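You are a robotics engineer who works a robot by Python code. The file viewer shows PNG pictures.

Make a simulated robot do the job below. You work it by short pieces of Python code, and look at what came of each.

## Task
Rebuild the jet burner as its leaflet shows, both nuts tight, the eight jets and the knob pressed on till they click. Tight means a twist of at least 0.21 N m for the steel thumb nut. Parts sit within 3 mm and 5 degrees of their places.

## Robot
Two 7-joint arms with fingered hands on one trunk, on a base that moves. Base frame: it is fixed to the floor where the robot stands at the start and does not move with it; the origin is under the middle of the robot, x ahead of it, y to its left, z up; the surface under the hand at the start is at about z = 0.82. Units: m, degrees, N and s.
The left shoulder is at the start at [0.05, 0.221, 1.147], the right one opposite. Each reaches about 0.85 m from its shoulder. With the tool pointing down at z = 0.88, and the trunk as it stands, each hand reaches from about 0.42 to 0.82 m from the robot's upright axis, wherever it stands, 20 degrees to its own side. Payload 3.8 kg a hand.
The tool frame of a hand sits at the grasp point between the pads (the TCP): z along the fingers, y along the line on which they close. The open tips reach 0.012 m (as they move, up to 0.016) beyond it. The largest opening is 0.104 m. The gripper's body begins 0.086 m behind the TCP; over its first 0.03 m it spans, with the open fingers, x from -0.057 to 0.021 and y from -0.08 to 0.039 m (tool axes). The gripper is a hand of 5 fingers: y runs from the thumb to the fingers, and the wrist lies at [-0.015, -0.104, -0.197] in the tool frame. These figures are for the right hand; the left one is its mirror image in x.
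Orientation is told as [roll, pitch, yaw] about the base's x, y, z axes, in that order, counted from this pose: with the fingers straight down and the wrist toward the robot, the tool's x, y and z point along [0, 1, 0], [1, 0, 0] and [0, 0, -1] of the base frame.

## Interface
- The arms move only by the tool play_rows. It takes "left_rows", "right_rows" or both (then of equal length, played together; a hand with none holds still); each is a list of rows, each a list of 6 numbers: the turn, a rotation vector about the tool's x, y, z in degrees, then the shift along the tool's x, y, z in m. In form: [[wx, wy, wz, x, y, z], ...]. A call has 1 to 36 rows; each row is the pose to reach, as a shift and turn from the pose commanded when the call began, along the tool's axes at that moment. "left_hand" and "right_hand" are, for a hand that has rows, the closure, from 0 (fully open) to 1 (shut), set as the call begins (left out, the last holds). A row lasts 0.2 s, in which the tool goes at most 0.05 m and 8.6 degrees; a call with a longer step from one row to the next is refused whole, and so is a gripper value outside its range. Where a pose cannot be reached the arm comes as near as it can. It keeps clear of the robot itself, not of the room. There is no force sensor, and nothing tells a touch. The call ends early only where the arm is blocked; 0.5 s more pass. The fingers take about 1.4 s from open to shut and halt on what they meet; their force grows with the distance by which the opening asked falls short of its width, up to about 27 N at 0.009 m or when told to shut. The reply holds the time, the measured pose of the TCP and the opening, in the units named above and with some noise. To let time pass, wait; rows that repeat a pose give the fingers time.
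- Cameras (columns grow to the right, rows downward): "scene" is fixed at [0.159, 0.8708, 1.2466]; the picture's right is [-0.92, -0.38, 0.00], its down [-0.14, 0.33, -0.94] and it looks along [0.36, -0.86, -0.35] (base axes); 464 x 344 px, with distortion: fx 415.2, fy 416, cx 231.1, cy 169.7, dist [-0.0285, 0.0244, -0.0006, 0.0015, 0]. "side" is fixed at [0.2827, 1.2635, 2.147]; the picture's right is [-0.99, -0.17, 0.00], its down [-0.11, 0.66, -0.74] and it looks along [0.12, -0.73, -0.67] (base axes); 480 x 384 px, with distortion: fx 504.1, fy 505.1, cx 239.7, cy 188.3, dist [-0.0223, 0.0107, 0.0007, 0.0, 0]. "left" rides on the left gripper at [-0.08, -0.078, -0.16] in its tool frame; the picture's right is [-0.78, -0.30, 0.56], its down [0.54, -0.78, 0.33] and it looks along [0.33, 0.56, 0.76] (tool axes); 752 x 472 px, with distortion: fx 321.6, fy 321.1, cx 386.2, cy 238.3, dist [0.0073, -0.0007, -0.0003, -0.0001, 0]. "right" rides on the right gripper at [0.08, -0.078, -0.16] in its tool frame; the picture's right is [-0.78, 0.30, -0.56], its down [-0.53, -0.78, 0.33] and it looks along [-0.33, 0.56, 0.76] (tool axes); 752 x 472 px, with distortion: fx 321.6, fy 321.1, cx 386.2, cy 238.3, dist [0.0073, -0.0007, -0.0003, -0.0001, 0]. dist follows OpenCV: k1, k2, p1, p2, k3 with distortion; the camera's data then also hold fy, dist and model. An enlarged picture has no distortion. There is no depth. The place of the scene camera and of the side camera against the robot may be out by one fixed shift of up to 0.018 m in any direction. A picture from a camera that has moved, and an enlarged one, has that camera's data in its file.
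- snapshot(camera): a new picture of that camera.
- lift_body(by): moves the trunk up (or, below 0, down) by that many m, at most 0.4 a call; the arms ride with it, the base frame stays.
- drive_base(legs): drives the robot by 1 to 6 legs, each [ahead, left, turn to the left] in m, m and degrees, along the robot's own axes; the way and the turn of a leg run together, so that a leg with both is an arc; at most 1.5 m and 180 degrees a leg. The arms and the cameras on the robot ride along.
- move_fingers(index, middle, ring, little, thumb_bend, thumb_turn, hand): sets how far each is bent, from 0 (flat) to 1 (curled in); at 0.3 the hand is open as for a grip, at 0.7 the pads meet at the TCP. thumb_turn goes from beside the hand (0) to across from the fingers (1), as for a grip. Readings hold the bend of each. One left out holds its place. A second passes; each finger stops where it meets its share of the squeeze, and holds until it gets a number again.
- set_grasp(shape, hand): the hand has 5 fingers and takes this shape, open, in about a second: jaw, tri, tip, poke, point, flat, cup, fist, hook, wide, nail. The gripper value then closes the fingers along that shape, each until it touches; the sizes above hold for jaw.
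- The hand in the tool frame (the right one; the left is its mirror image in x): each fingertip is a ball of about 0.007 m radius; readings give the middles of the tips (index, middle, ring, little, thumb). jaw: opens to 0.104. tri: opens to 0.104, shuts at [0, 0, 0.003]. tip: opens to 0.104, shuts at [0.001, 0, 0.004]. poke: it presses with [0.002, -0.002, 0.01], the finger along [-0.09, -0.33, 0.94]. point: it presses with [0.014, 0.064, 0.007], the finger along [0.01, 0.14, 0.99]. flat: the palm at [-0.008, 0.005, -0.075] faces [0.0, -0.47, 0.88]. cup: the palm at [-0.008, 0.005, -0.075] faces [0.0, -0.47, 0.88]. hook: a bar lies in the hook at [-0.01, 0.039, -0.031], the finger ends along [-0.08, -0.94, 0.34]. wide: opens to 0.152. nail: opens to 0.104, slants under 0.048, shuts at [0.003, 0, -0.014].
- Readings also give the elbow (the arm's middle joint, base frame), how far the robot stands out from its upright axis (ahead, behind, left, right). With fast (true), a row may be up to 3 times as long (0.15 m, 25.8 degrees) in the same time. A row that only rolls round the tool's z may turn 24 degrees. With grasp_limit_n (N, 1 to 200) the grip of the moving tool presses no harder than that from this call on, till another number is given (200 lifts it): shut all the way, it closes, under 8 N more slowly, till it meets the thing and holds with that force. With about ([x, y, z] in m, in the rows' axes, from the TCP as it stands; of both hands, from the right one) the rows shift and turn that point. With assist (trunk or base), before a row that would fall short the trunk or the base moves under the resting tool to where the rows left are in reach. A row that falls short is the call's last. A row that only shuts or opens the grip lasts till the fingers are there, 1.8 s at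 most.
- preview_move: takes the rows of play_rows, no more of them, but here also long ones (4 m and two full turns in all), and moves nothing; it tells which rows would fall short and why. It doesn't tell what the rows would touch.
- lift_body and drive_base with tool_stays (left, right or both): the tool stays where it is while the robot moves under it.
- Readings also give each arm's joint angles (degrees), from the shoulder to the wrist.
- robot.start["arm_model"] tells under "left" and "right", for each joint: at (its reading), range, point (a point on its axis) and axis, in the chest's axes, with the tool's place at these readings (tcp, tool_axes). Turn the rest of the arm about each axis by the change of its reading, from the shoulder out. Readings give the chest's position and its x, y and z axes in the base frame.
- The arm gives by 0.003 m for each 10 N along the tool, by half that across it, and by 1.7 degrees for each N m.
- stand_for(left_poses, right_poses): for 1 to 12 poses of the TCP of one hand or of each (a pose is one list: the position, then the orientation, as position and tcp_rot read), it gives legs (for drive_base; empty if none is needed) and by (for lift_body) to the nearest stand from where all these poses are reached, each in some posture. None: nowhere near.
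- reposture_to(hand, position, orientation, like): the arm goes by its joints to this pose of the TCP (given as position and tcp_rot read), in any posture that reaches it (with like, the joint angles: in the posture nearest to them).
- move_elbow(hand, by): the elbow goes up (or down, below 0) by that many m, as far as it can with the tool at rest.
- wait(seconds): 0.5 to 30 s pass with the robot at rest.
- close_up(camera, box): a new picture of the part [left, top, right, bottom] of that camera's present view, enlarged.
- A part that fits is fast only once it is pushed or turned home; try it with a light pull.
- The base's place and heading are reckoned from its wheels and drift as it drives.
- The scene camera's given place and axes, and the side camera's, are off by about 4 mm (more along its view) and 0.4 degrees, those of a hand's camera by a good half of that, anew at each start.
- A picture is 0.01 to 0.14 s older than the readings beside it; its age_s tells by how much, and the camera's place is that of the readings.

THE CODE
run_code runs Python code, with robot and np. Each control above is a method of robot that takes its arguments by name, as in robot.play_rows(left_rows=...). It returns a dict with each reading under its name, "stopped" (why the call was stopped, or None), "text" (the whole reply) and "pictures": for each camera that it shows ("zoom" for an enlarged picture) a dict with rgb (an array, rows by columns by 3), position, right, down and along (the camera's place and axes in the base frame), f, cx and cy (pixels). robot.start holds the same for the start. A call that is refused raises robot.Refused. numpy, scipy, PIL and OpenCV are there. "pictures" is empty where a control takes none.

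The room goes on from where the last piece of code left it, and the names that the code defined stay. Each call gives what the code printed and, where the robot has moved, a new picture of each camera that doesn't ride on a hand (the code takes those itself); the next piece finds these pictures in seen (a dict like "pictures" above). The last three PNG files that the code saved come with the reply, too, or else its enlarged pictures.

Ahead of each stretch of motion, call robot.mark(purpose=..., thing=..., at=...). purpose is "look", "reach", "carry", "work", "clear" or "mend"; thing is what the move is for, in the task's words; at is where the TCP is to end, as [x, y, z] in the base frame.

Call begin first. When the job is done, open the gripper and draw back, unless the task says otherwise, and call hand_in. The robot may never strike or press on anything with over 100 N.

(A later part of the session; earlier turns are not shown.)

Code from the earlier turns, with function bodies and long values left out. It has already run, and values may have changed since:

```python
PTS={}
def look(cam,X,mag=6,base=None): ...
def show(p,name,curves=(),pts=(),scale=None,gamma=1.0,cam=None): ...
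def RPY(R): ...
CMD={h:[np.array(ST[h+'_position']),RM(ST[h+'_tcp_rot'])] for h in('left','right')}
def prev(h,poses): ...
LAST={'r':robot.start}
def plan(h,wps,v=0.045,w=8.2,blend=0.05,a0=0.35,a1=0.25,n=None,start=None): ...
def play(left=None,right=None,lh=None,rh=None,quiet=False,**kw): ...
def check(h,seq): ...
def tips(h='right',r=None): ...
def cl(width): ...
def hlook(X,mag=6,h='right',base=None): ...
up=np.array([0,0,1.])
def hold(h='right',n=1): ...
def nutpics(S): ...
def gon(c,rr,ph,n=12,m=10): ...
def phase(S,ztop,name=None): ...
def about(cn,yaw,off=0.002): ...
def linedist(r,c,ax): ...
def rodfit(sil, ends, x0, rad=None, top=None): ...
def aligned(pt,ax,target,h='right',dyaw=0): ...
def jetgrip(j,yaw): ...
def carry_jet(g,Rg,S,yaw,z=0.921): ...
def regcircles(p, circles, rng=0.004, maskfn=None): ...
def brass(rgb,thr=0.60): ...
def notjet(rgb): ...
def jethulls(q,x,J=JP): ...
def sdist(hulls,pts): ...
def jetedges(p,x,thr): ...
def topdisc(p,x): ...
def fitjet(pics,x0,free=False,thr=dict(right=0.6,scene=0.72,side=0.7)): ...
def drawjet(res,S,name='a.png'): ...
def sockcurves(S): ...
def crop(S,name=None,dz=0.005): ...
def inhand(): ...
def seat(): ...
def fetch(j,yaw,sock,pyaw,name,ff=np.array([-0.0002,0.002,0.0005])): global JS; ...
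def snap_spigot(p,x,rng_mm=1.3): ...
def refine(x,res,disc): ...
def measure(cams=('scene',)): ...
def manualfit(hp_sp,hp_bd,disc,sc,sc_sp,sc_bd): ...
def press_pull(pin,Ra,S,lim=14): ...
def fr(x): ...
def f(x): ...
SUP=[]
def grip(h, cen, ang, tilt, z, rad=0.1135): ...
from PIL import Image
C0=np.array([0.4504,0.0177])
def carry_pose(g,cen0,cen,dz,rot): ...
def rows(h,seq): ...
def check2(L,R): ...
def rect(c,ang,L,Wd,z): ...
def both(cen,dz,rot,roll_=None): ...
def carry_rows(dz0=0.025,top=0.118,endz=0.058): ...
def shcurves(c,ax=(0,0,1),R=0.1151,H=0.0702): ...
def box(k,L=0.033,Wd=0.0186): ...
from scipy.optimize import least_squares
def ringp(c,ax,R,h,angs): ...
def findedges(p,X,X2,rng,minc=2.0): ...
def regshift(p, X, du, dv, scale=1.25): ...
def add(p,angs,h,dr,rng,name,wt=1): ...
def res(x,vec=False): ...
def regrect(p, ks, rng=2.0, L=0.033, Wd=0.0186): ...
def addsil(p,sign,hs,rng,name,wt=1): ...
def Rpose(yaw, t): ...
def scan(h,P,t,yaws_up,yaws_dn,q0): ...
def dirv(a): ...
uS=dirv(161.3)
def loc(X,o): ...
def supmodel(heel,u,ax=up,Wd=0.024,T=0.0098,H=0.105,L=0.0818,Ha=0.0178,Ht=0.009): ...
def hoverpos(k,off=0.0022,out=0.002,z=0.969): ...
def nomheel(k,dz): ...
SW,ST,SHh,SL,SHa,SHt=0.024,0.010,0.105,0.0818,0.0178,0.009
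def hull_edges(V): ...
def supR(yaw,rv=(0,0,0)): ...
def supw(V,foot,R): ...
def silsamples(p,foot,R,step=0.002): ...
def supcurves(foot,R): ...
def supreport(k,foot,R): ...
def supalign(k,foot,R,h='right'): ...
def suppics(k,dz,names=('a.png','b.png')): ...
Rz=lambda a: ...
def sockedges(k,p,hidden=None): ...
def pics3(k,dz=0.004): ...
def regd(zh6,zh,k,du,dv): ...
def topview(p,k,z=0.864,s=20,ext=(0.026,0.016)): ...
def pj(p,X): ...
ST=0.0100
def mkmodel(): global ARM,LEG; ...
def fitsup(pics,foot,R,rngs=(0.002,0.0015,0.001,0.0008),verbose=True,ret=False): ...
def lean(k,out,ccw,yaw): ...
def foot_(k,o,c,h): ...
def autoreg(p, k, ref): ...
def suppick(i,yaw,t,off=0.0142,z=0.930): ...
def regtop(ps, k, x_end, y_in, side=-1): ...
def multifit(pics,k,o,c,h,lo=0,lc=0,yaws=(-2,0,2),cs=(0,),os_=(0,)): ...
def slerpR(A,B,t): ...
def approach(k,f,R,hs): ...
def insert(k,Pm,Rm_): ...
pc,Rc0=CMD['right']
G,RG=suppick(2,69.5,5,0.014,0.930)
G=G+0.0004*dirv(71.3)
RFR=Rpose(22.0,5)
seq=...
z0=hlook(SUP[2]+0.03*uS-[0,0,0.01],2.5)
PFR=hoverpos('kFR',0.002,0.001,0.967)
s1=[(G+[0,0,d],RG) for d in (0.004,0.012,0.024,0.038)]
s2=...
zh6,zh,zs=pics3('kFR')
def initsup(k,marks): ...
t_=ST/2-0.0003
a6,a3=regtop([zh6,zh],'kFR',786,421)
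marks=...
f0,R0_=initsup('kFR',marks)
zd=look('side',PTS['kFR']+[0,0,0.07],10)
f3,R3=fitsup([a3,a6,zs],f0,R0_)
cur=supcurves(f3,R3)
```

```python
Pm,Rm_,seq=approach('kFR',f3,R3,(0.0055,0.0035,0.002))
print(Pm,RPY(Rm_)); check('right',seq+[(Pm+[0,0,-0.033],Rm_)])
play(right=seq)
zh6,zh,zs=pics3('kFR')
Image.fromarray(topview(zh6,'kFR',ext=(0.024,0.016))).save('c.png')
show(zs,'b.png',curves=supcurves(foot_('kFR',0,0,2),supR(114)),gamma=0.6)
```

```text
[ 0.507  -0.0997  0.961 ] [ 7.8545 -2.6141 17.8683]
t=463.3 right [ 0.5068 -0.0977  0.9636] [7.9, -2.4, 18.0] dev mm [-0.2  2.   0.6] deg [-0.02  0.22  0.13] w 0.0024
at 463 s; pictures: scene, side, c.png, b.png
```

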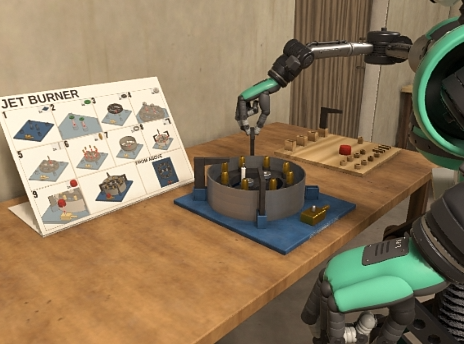

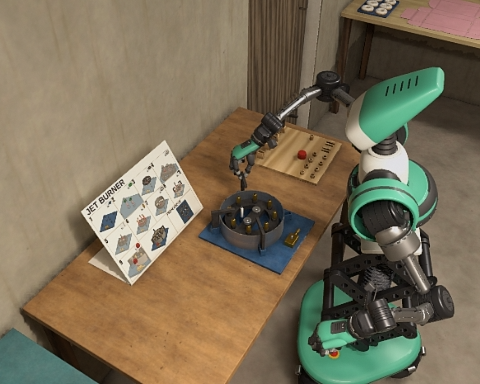

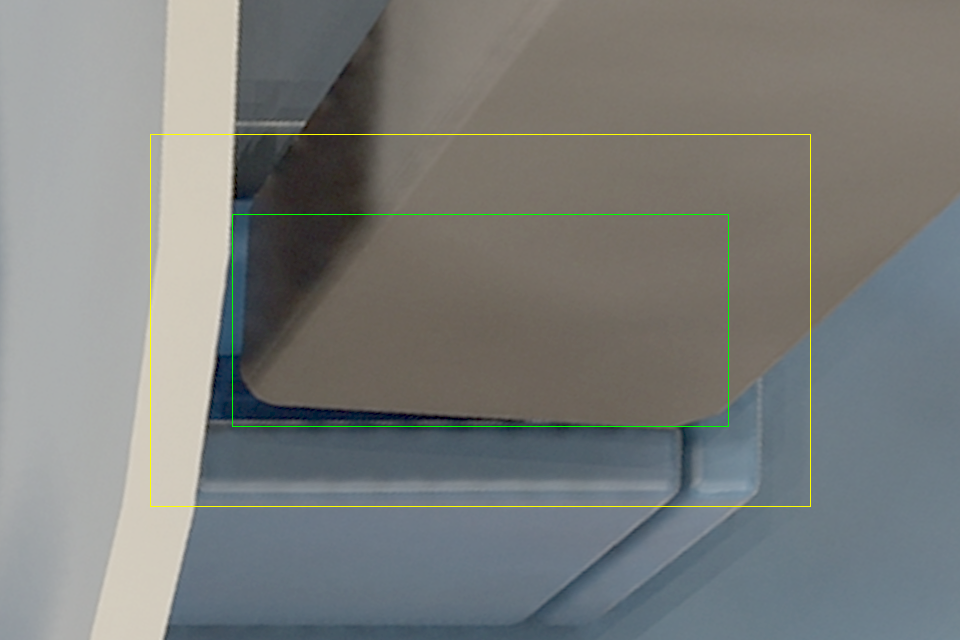

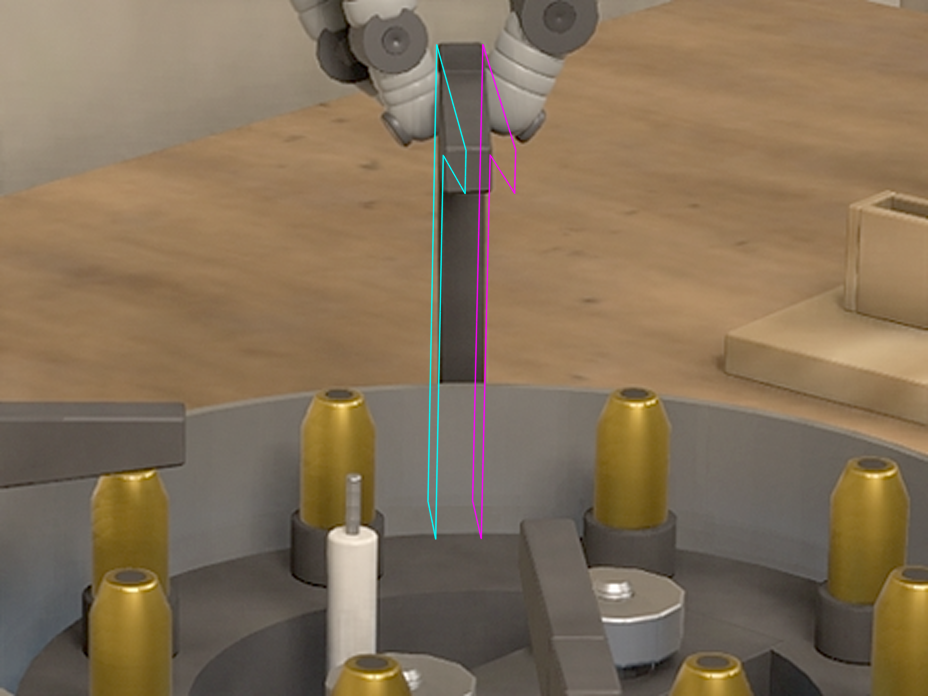

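```python
print(LAST['r']['right_fingertips'],LAST['r']['right_bend'])
a6,a3=regtop([zh6,zh],'kFR',762,421)
f3,R3=multifit([a3,a6,zs],'kFR',1,-0.9,2,0,0.4,yaws=(-4.5,-3.5,-2.5))
cur=supcurves(f3,R3)
show(a3,'a.png',curves=cur,gamma=0.6); show(zs,'b.png',curves=cur,gamma=0.6)
```

```text
[[0.0093, 0.0062, 0.005], [-0.0093, 0.0072, 0.0036], [-0.0256, -0.0056, -0.0658], [-0.0366, -0.006, -0.0697], [-0.0007, -0.0129, 0.0027]] [0.69, 0.7, 1.0, 1.0, 0.66, 1.0]
fit [(165, 0.04), (94, 0.02), (91, 0.08)] [0.04 0.07 0.18]
kFR foot: out 1.3  ccw -1.5  above mouth 2.4 mm; top leans out 0.07 ccw 1.10 deg; yaw err -3.20
at 463 s; pictures: a.png, b.png
```

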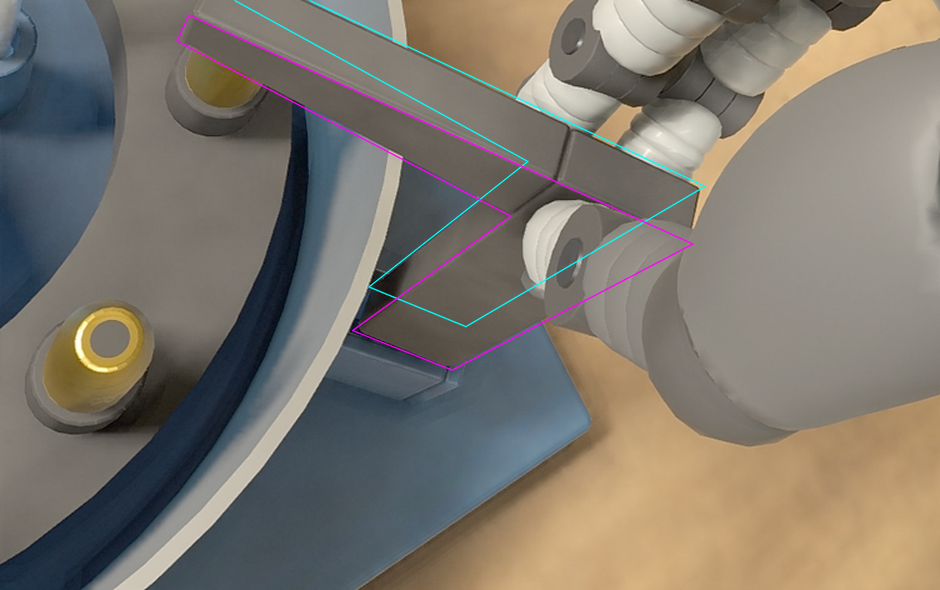

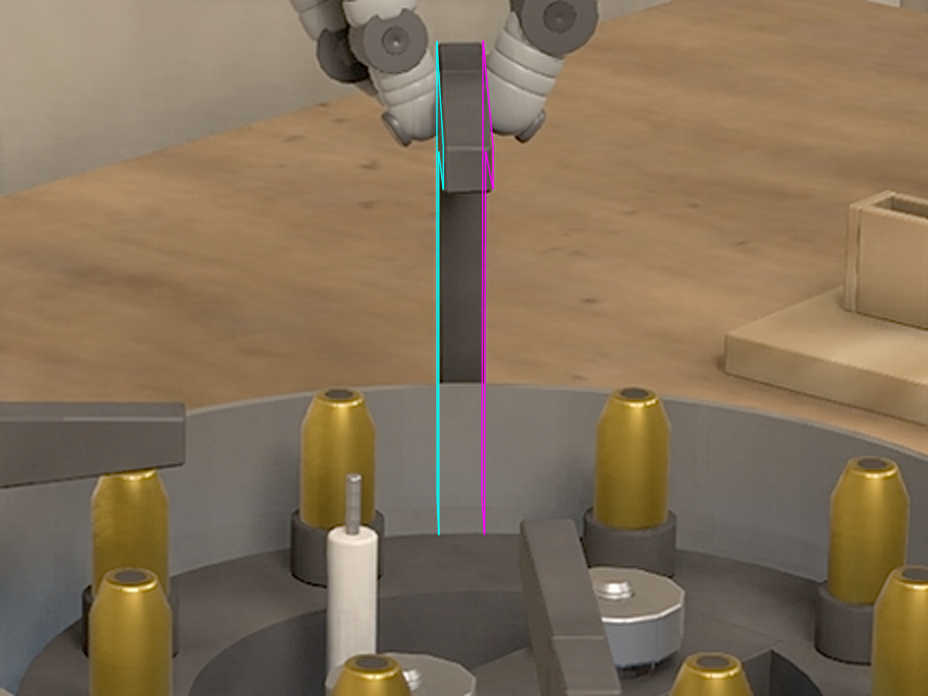

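```python
Pm,Rm_=supalign('kFR',f3,R3); pc,Rc0=CMD['right']
play(right=[((pc+Pm+[0,0,0.002])/2,slerpR(Rc0,Rm_,0.5)),(Pm+[0,0,0.0014],Rm_)])
print(LAST['r']['right_fingertips'])
zh6,zh,zs=pics3('kFR')
Image.fromarray(topview(zh6,'kFR',ext=(0.024,0.016))).save('c.png')
show(zs,'b.png',curves=supcurves(foot_('kFR',0,0,1.4),supR(114)),gamma=0.6)
```

```text
t=464.1 right [ 0.5049 -0.0971  0.963 ] [7.9, -3.8, 21.1] dev mm [-0.9  1.3  1. ] deg [ 0.03 -0.08  0.04] w 0.0024
[[0.0093, 0.0062, 0.005], [-0.0093, 0.0072, 0.0036], [-0.0256, -0.0056, -0.0658], [-0.0366, -0.006, -0.0697], [-0.0007, -0.0129, 0.0027]]
at 464 s; pictures: scene, side, c.png, b.png
```

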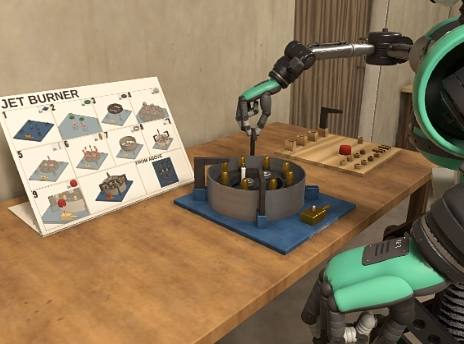

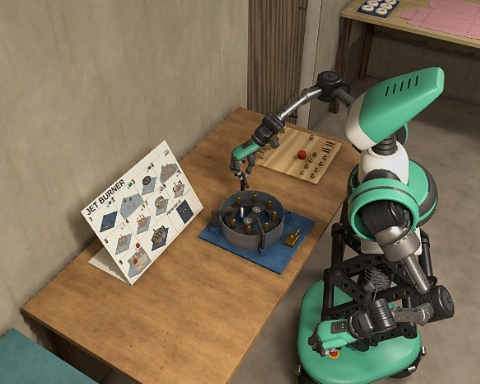

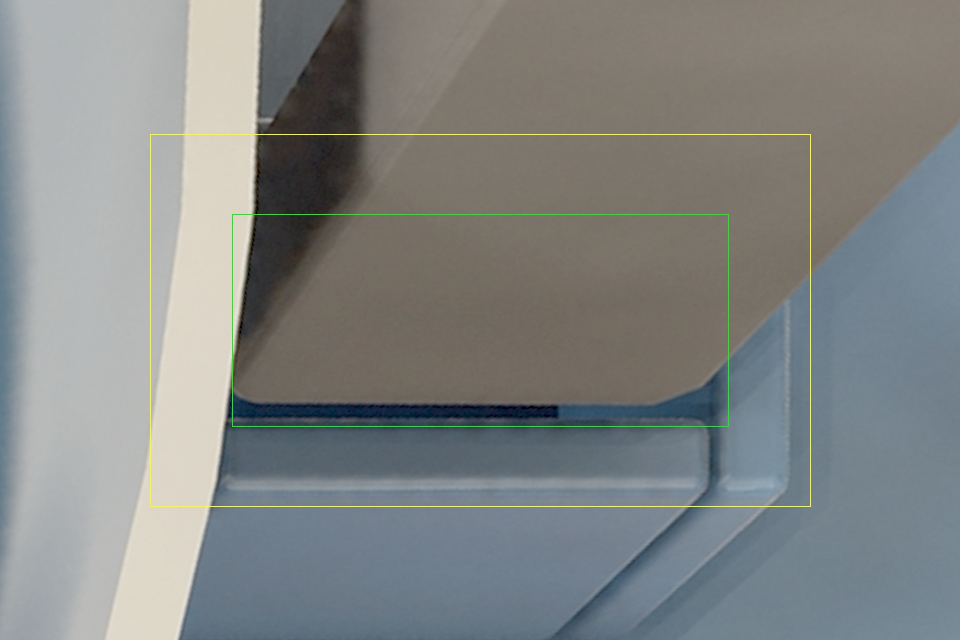

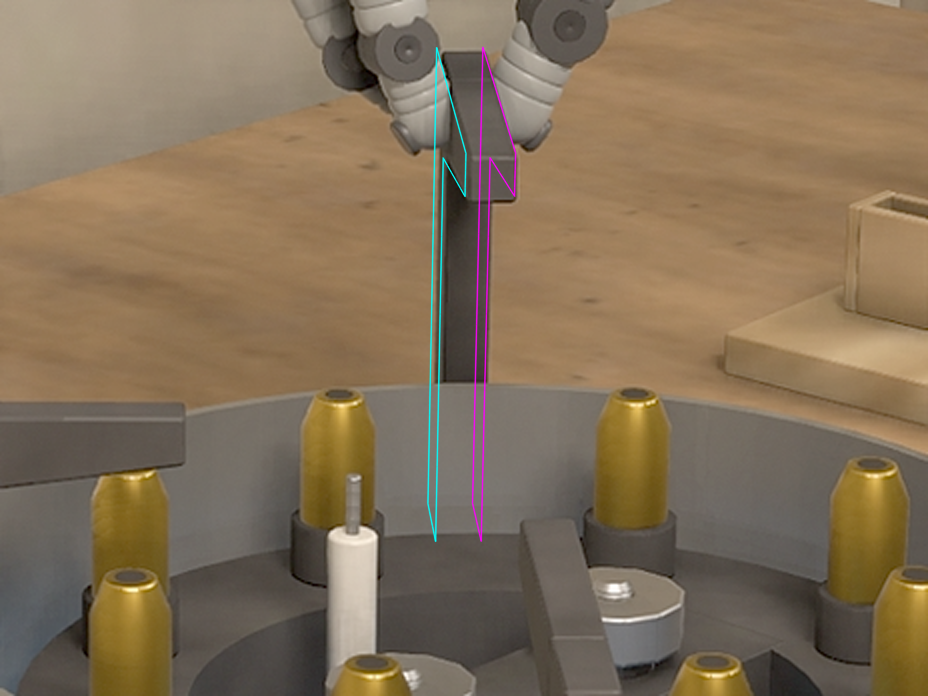

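```python
a6,a3=regtop([zh6,zh],'kFR',790,418)
f3,R3=multifit([a3,a6,zs],'kFR',0,-0.6,1.2,0,0,yaws=(-0.7,0,0.7))
d=f3-PTS['kFR']; u_=dirv(-66); v_=np.cross(up,u_)
assert abs(d@v_)<0.0012 and abs(d@u_)<0.0015 and d[2]>0.0002
Pm=CMD['right'][0]-d; Rm_=CMD['right'][1]
play(right=[(Pm+[0,0,max(0.0006,d[2]-0.0003)],Rm_)])
zh6=hlook(PTS['kFR']+[0,0,0.004],7)
Image.fromarray(topview(zh6,'kFR',ext=(0.024,0.016))).save('c.png')
```

```text
fit [(161, 0.05), (92, 0.02), (120, 0.06)] [0.   0.03 0.06]
kFR foot: out -0.8  ccw -0.6  above mouth 1.1 mm; top leans out -0.10 ccw -0.05 deg; yaw err -0.11
t=464.7 right [ 0.5062 -0.0982  0.9637] [7.9, -3.7, 20.9] dev mm [-0.5  0.7  2. ] deg [-0.01  0.01 -0.16] w 0.0021
at 465 s; pictures: scene, side, c.png
```

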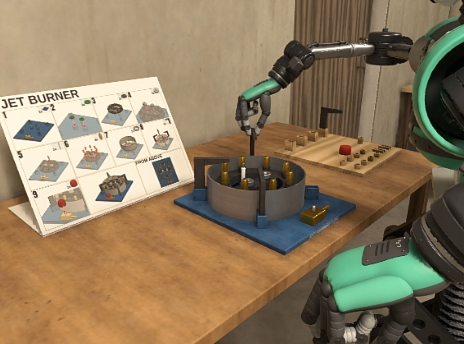

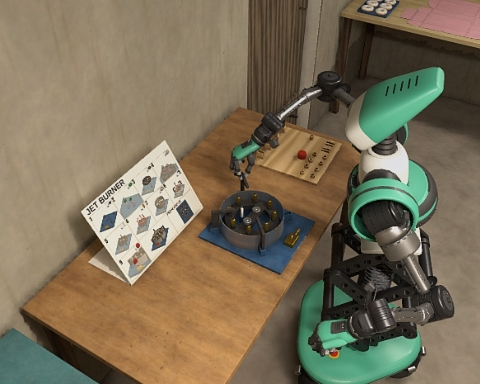

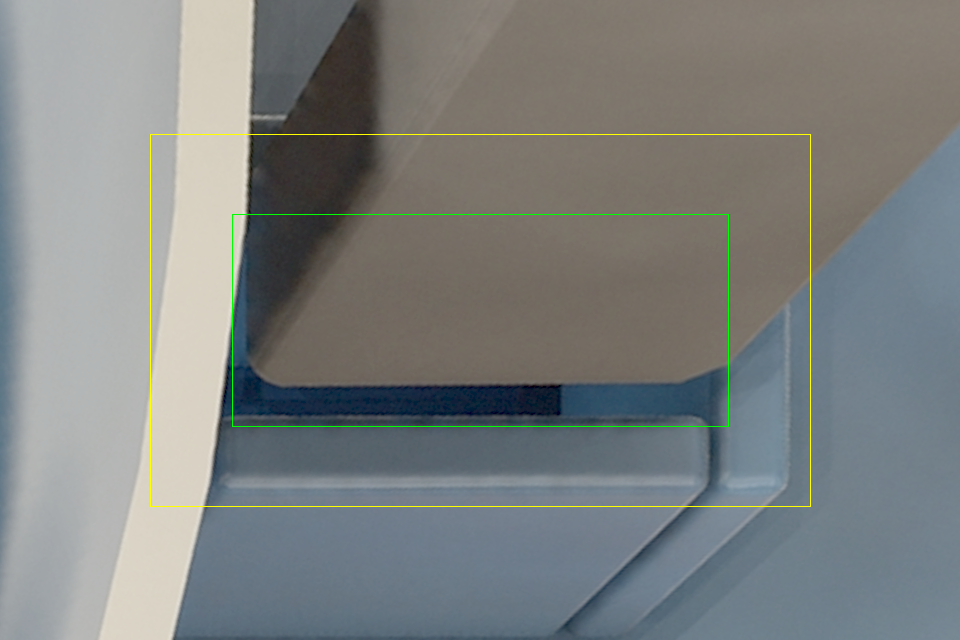

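```python
Pm=Pm-0.0001*v_
insert('kFR',Pm,Rm_)
cur=supcurves(foot_('kFR',0,0,-30),supR(114))
zs=look('scene',PTS['kFR']+[0,0,0.05],7); show(zs,'b.png',curves=cur,gamma=0.6)
zd=look('side',PTS['kFR']+[0,0,0.05],10); show(zd,'c.png',curves=cur,gamma=0.6)
pc,Rc0=CMD['right']
for t in (-10,0,10):
    G,RG=suppick(3,-111.2,t,0.012,0.930); PNR=hoverpos('kNR',0.0,0.002,0.968); RNR=Rpose(111.3,t)
    P=[(pc+[0,0,0.065],Rc0),(np.array([0.47,-0.35,0.99]),Rpose(-40,t)),(G+[0,0,0.05],RG),(G,RG),(G+[0,0,0.06],RG),(np.array([0.42,-0.48,0.995]),Rpose(-30,t)),(np.array([0.42,-0.35,0.995]),Rpose(40,t)),(np.array([0.36,-0.17,0.995]),Rpose(95,t)),(PNR+[0,0,0.03],RNR),(PNR-[0,0,0.04],RNR)]
    print(t,prev('right',P[:5])['text'].split('\n')[0])
    try: print(t,prev('right',P)['text'].split('\n')[0])
    except Exception as e: print(e)
```

```text
t=465.8 right [ 0.5059 -0.098   0.9545] [7.9, -3.7, 20.9] dev mm [-0.7  1.   0.6] deg [-0.01  0.01 -0.16] w 0.0021
short by -1.4
t=467.0 right [ 0.506  -0.0989  0.9327] [7.9, -3.8, 20.9] dev mm [-0.6  0.1  3.8] deg [ 0.03 -0.08 -0.16] w 0.0019
-10 every row is in reach
-10 every row is in reach
0 every row is in reach
0 every row is in reach
10 every row is in reach
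10 every row is in reach
at 467 s; pictures: scene, side, b.png, c.png
```

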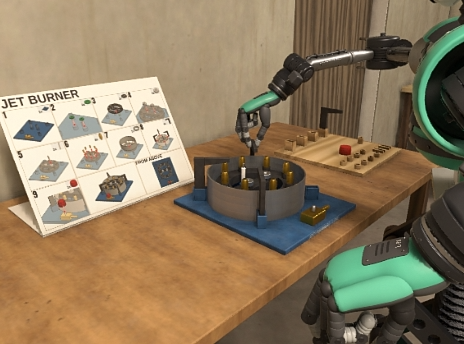

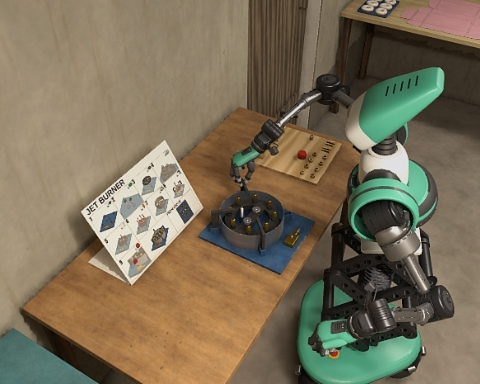

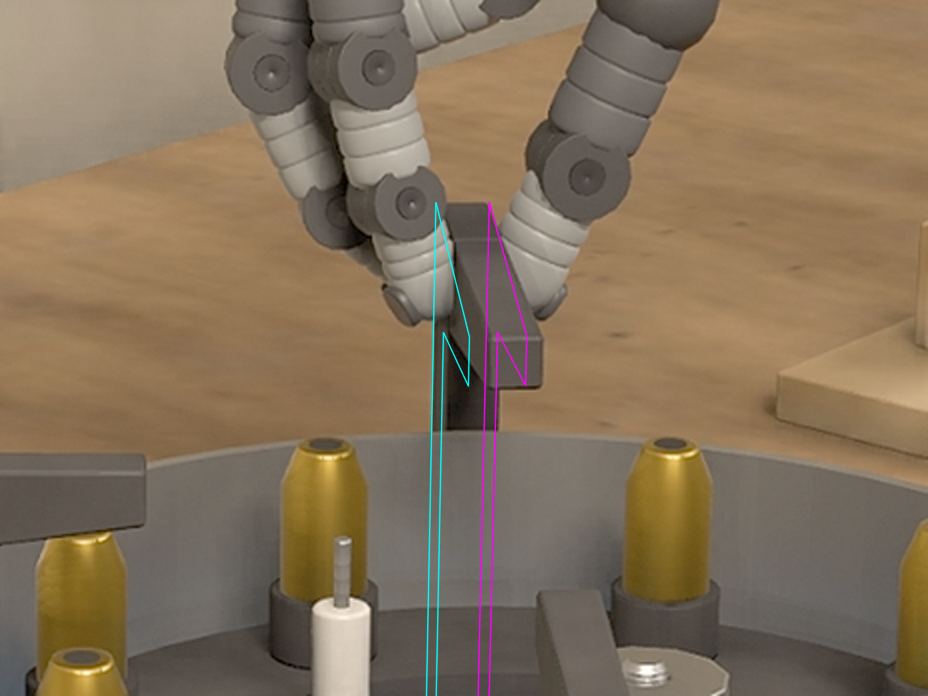

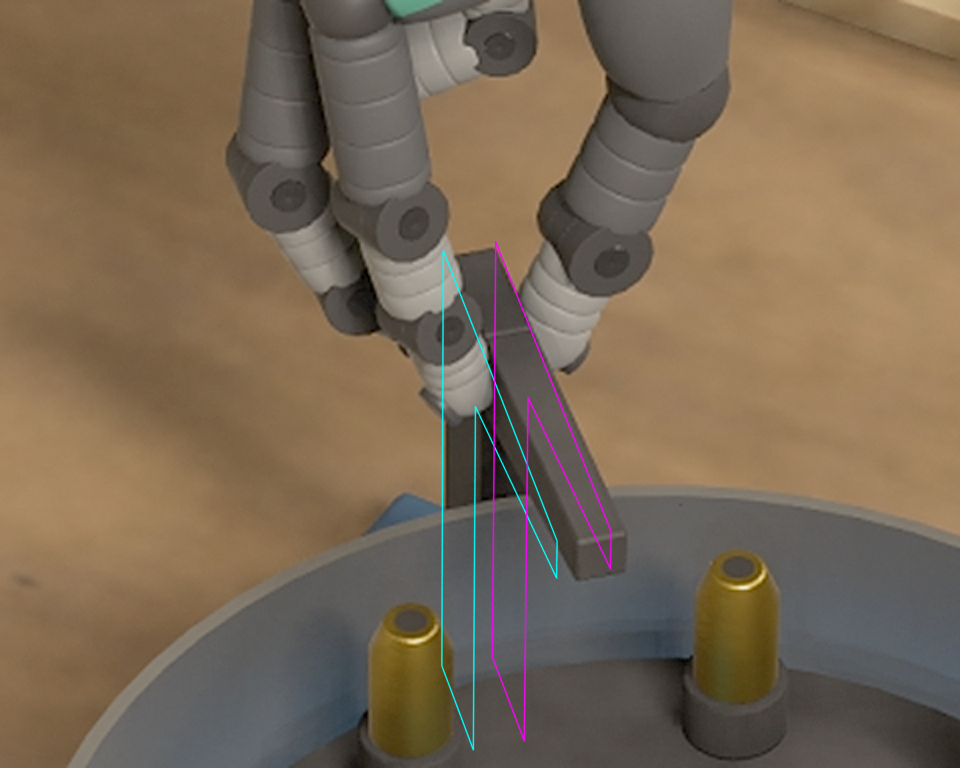

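```python
zh=hlook(PTS['kFR']+[0,0,0.06]-0.02*u_,2.5)
f3,R3=multifit([zs,zd],'kFR',0,0,-30,0,0,yaws=(1.5,2.5))
pc,Rc0=CMD['right']; ax_=np.array([PTS['kFR'][0],PTS['kFR'][1],pc[2]])
a=-2.3
play(right=[(ax_+Rz(a)@(pc-ax_)+[0,0,0.001],Rz(a)@Rc0)])
print(LAST['r']['right_fingertips'])
zs=look('scene',PTS['kFR']+[0,0,0.05],7); show(zs,'b.png',curves=cur,gamma=0.6)
```

```text
fit [(79, 0.1), (110, 0.07)] [-0.13  0.02]
kFR foot: out -3.2  ccw 0.7  above mouth -30.5 mm; top leans out 0.45 ccw -0.77 deg; yaw err 1.91
t=467.5 right [ 0.506  -0.0988  0.9328] [8.0, -3.8, 19.1] dev mm [-0.8  0.2  2.9] deg [ 0.12 -0.05  0.34] w 0.0019
[[0.0111, 0.0058, 0.0053], [-0.0089, 0.0066, 0.0027], [-0.0256, -0.0056, -0.0658], [-0.0366, -0.006, -0.0697], [0.0002, -0.0124, 0.0025]]
at 467 s; pictures: scene, side, b.png
```

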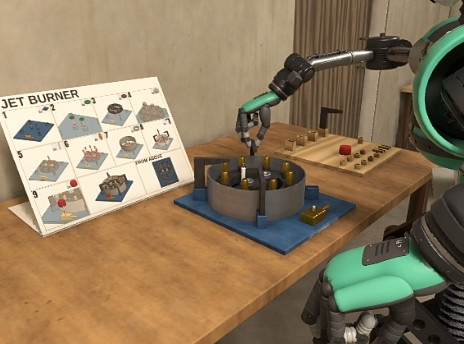

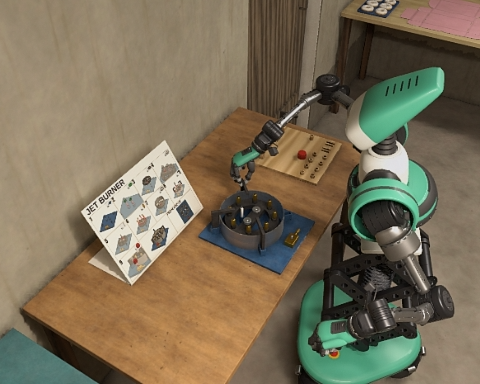

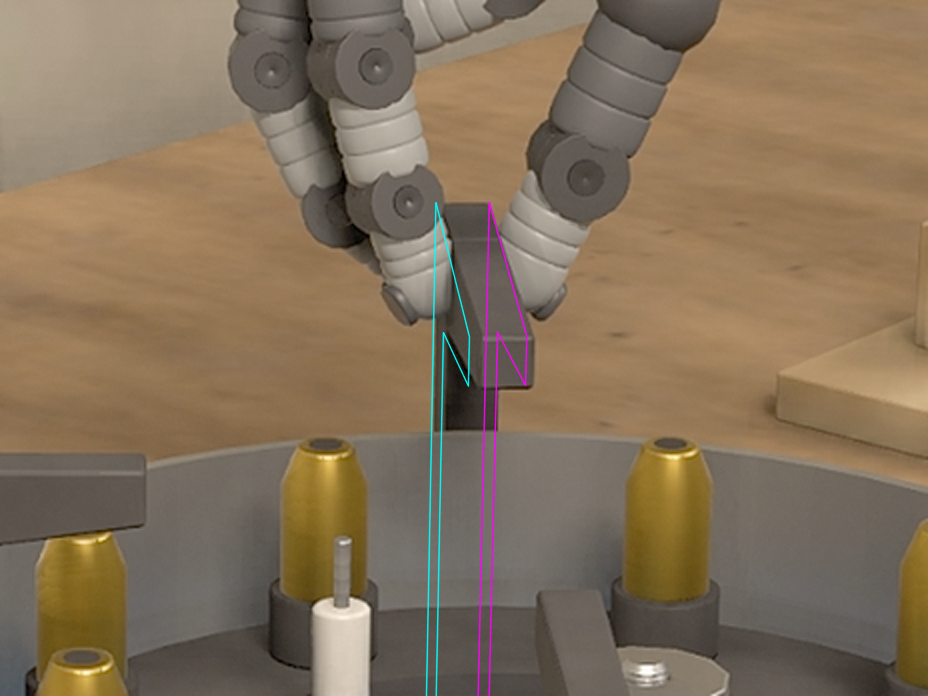

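```python
pc,Rc0=CMD['right']
G,RG=suppick(3,-111.3,0,0.014,0.930)
seq=plan('right',[(pc+[0,0,0.06],Rc0,0.03),(np.array([0.47,-0.35,0.99]),Rpose(-45,2),0.1),(G+[0,0,0.06],RG,0.03),(G+[0,0,0.030],RG)])
check('right',seq)
robot.mark(purpose='clear',thing='third pan support',at=[float(x) for x in pc])
play(right=hold('right',1),rh=cl(0.030))
robot.mark(purpose='reach',thing='fourth pan support',at=[float(x) for x in G])
play(right=seq)
z0=hlook(SUP[3]+0.01*uS-[0,0,0.01],2.5); show(z0,'a.png',curves=supmodel(SUP[3],uS),pts=tips('right'),gamma=0.6)
zs=look('scene',SUP[3]+[-0.03,0,-0.02],9); show(zs,'b.png',curves=supmodel(SUP[3],uS),pts=tips('right'),gamma=0.6)
```

```text
t=469.2 right [ 0.5063 -0.0985  0.9325] [7.9, -3.8, 19.0] dev mm [-0.5  0.5  2.6] deg [ 0.02 -0.09  0.24] w 0.0301
t=473.9 right [ 0.4013 -0.579   0.9624] [-0.4, 0.1, -111.4] dev mm [-1.2 -1.4  2.4] deg [ 0.24  0.34 -0.1 ] w 0.0301
at 474 s; pictures: scene, side, a.png, b.png
```

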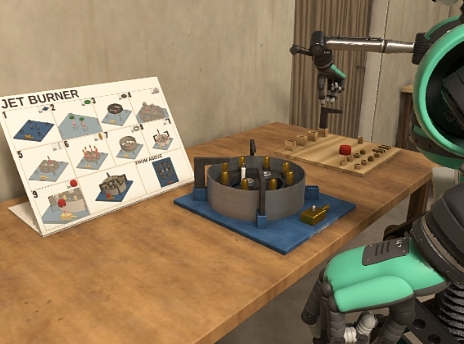

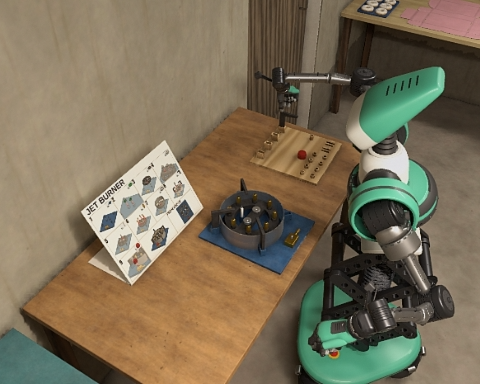

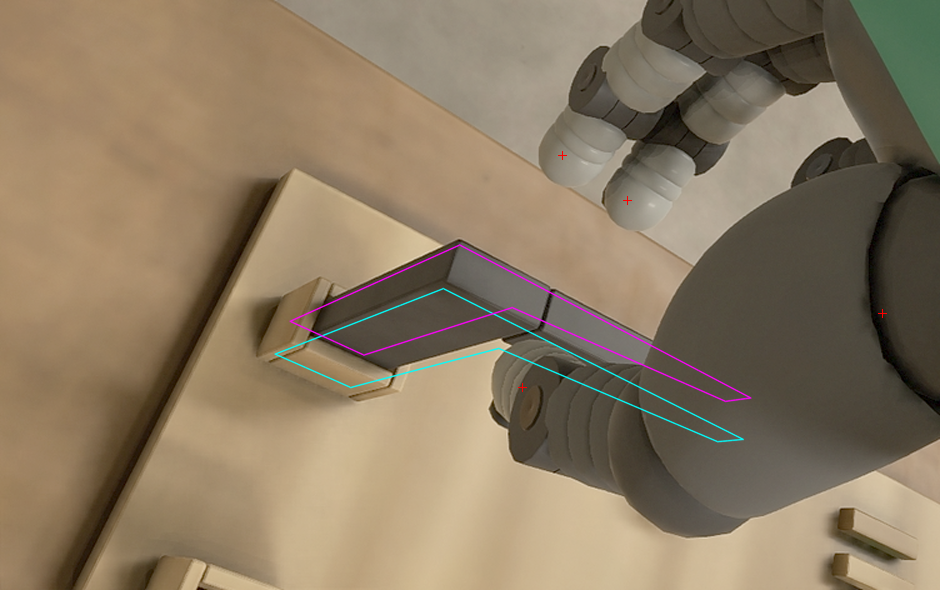

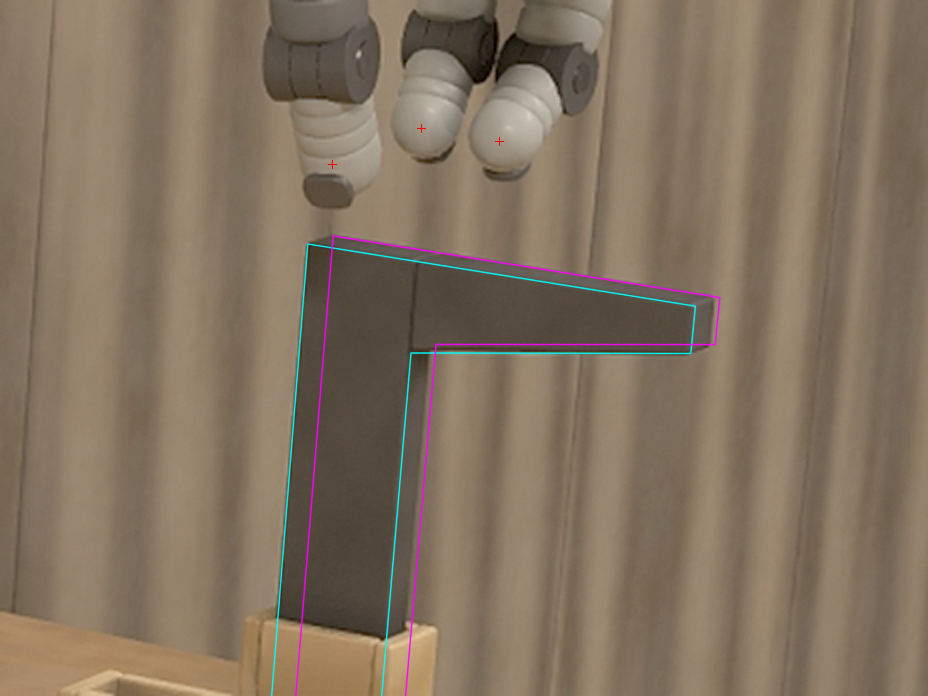

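```python
G=G-[0,0,0.001]
play(right=plan('right',[(G,RG)],v=0.016))
play(right=hold('right',1),rh=1.0,grasp_limit_n=18)
print(LAST['r']['right_fingertips'])
assert 0.001<LAST['r']['right_width']<0.010
PNR=hoverpos('kNR',0.002,0.001,0.968); RNR=Rpose(111.3,0)
s1=[(G+[0,0,d],RG) for d in (0.004,0.012,0.024,0.038)]
s2=plan('right',[(G+[0,0,0.066],RG,0.02),(np.array([0.425,-0.47,0.996]),Rpose(-30,0),0.06),(np.array([0.415,-0.33,0.996]),Rpose(40,0),0.08),(np.array([0.355,-0.17,0.996]),Rpose(92,0),0.08),(np.array([PNR[0],PNR[1],0.996]),RNR,0.02),(PNR,RNR)],start=s1[-1],a0=0.45,v=0.042,a1=0.18,w=8.3)
print(len(s1+s2)); check('right',(s1+s2)[:36])
print('least leg-centre distance to burner centre',min(np.linalg.norm(p[:2]-C0) for p,R in s2).round(4))
robot.mark(purpose='carry',thing='fourth pan support',at=[float(PNR[0]),float(PNR[1]),0.930])
play(right=s1+s2)
zh6,zh,zs=pics3('kNR')
cur=supcurves(foot_('kNR',1,0,9),supR(24))
show(zh,'a.png',curves=cur+box('kNR')[:2],gamma=0.55); show(zs,'b.png',curves=cur+box('kNR')[:2],gamma=0.6)
Image.fromarray(topview(zh6,'kNR',ext=(0.024,0.016))).save('c.png')
```

```text
t=475.1 right [ 0.4007 -0.5777  0.9293] [-0.3, 0.0, -111.4] dev mm [-1.8 -0.1  0.3] deg [ 0.11  0.28 -0.1 ] w 0.0301
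t=476.6 right [ 0.4006 -0.5779  0.9296] [-0.3, 0.1, -111.4] dev mm [-1.9 -0.3  0.6] deg [ 0.2   0.24 -0.1 ] w 0.0033
[[0.0084, 0.0083, 0.0032], [-0.0083, 0.0089, 0.0039], [-0.0256, -0.0069, -0.0568], [-0.0364, -0.0076, -0.063], [-0.0004, -0.0111, 0.0033]]
37
right hand would fall short: row 28, 29, 30, 31, 32, 33, 34, 35, 36 (row 28: joint 4 at its end (1 is at the shoulder); short by 0.023 m and 298.0 degrees; another posture of the arm reaches the last pose; with assist the robot looks for a place from which the rows are in reach)
right fingertips at the last pose, as now bent (base frame): [[0.318, -0.031, 0.973], [0.334, -0.024, 0.973], [0.355, -0.032, 1.034], [0.366, -0.029, 1.04], [0.334, -0.046, 0.974]]
least leg-centre distance to burner centre 0.1314
t=484.8 right [ 0.3284 -0.0335  0.9707] [0.3, -0.3, 111.4] dev mm [-1.8  1.9  2.7] deg [0.17 0.39 0.1 ] w 0.0023
at 485 s; pictures: scene, side, a.png, b.png, c.png
```

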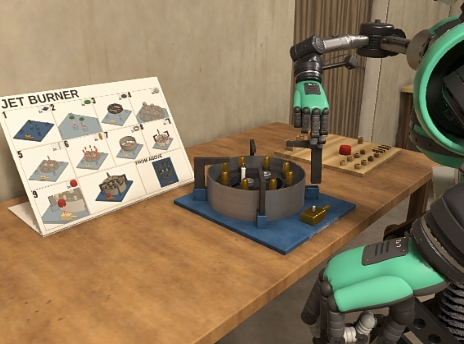

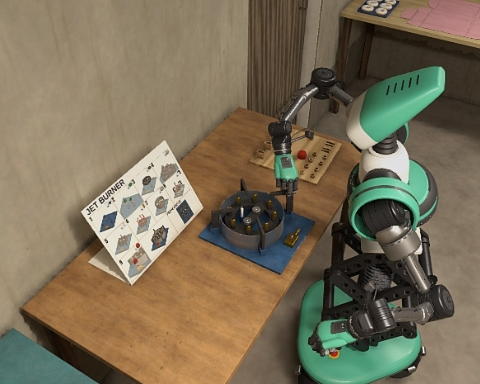

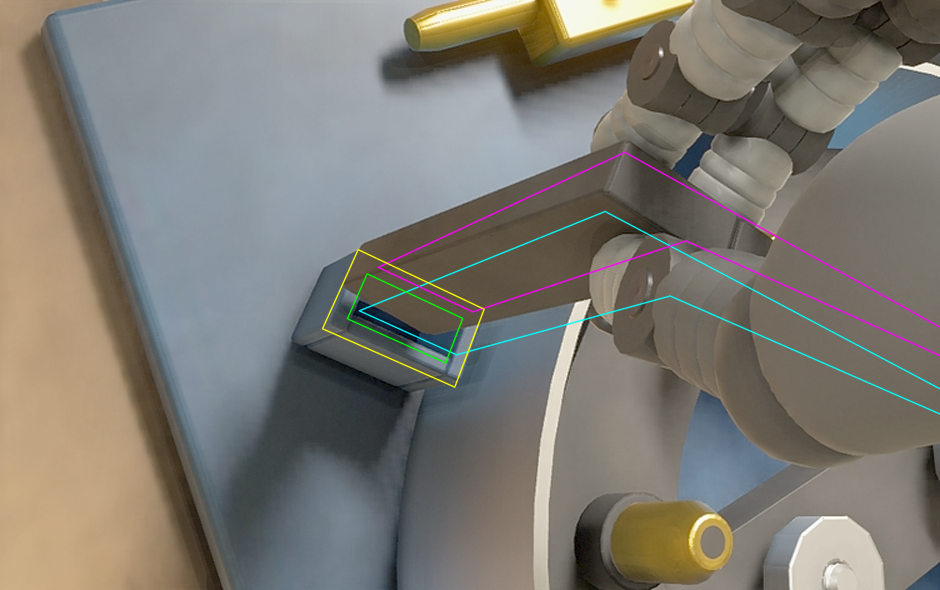

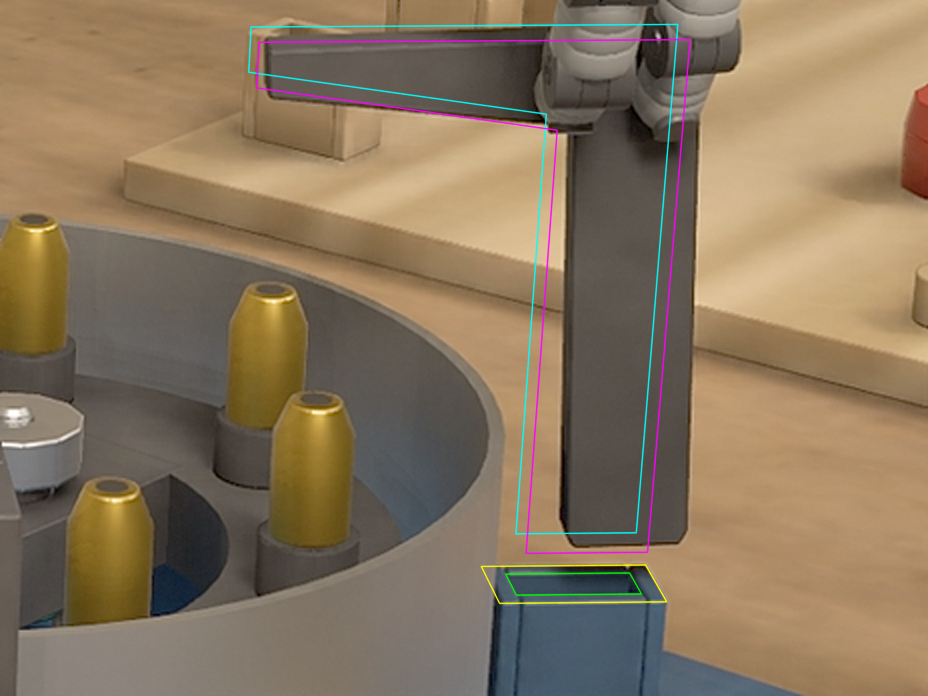

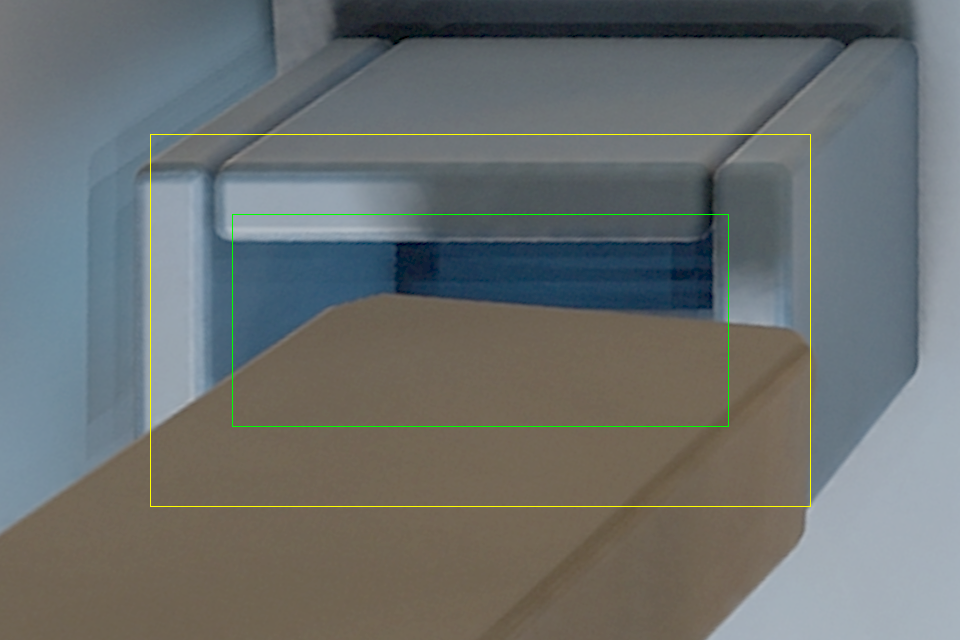

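```python
a6,a3=regtop([zh6,zh],'kNR',793,241,side=1)
marks=[(a3,1.25,(0,t_,0),(626,144)),(a3,1.25,(0,-t_,0),(607,190)),(a3,1.25,(SW,t_,0),(747,218)),(a3,1.25,(0.002,-t_,-SHh),(346,290)),(a3,1.25,(SW-0.002,-t_,-SHh),(427,335)),
       (zs,2,(SL,t_,-SHt),(270,97)),(zs,2,(0.002,t_,-SHh),(681,546)),(zs,2,(SW-0.002,t_,-SHh),(577,547)),(zs,2,(SL,-t_,0),(265,38))]
f0,R0_=initsup('kNR',marks)
zs12=look('scene',PTS['kNR']+[0,0,0.012],12)
zd=look('side',PTS['kNR']+[0.02,0.01,0.055],10)
f3,R3=fitsup([a3,a6,zs,zs12],f0,R0_); supreport('kNR',f3,R3)
cur=supcurves(f3,R3)
show(zs,'a.png',curves=cur+box('kNR')[:2],gamma=0.55); show(a3,'b.png',curves=cur+box('kNR')[:2],gamma=0.6); show(zd,'c.png',curves=cur,gamma=0.6)
print(LAST['r']['right_joint angles'],LAST['r']['right_fingertips'],LAST['r']['chest position'])
```

```text
init [ 8.9  0.  10.4 -3.2  0.5 -0.6] 1.5
fit [(124, 0.03), (105, 0.02), (190, 0.1), (55, 0.04)] [0.11 0.09 0.02 0.03]
kNR foot: out 9.3  ccw 0.5  above mouth 9.5 mm; top leans out -3.03 ccw 0.24 deg; yaw err -3.74
[105.6, 51.1, -95.4, 123.8, 120.7, -60.1, -46.5] [[0.0084, 0.0083, 0.0032], [-0.0101, 0.0069, 0.0046], [-0.0253, -0.0038, -0.0652], [-0.036, -0.0047, -0.0707], [-0.0004, -0.0111, 0.0033]] [0.0095, -0.0007, 1.1573]
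at 485 s; pictures: a.png, b.png, c.png
```

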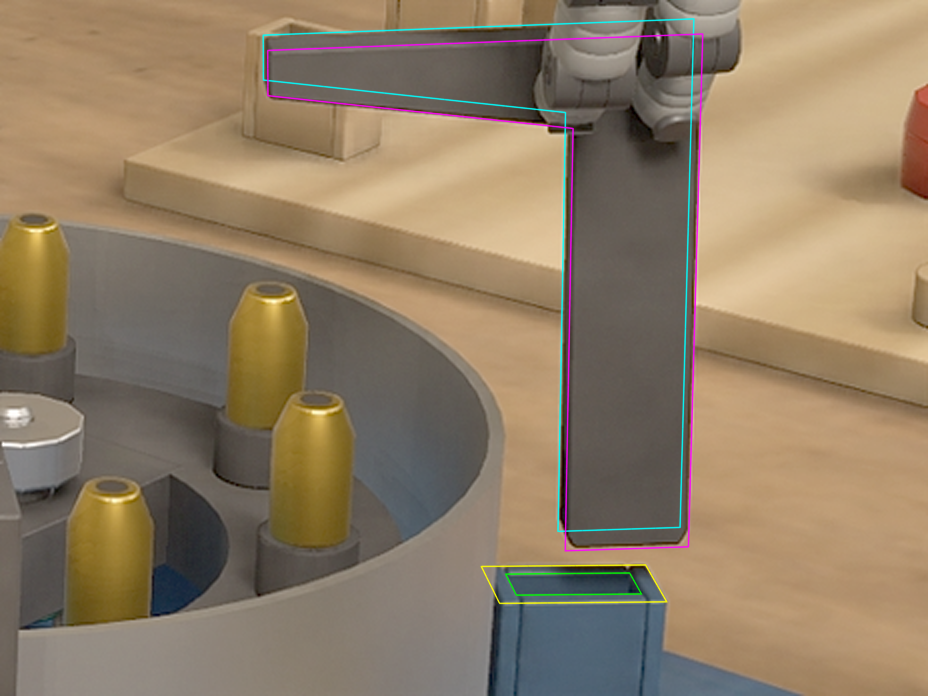

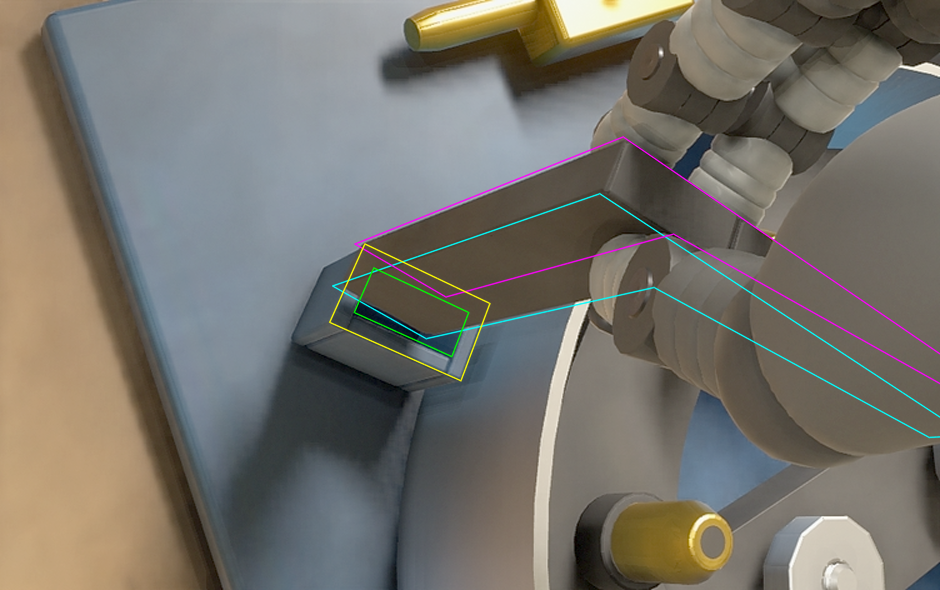

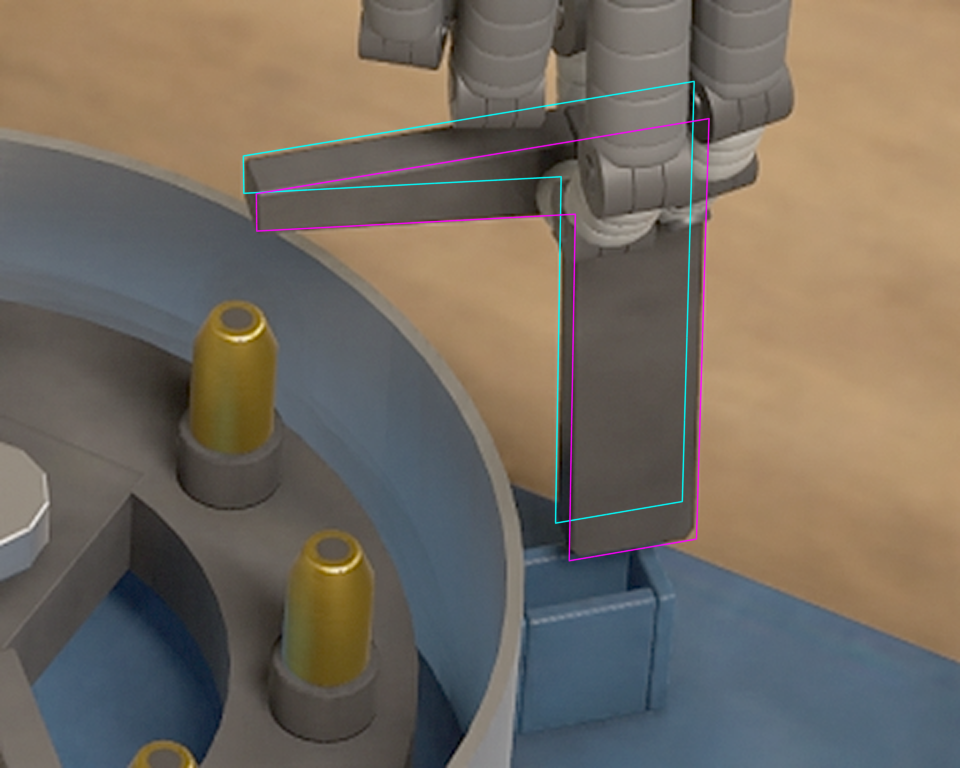

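```python
Pm,Rm_,seq=approach('kNR',f3,R3,(0.0065,0.004,0.002))
print(Pm,RPY(Rm_)); check('right',seq+[(Pm+[0,0,-0.033],Rm_)])
play(right=seq)
zh6,zh,zs=pics3('kNR'); zs12=look('scene',PTS['kNR']+[0,0,0.012],12)
Image.fromarray(topview(zh6,'kNR',ext=(0.024,0.016))).save('c.png')
show(zs,'b.png',curves=supcurves(foot_('kNR',0,0,2),supR(24)),gamma=0.6)
```

```text
[ 0.3335 -0.0325  0.9589] [ -3.0378   0.0949 115.0429]
t=485.8 right [ 0.3324 -0.0318  0.963 ] [-2.8, 0.0, 115.1] dev mm [-1.1  0.7  2.1] deg [-0.01  0.26  0.06] w 0.0023
at 486 s; pictures: scene, side, c.png, b.png
```

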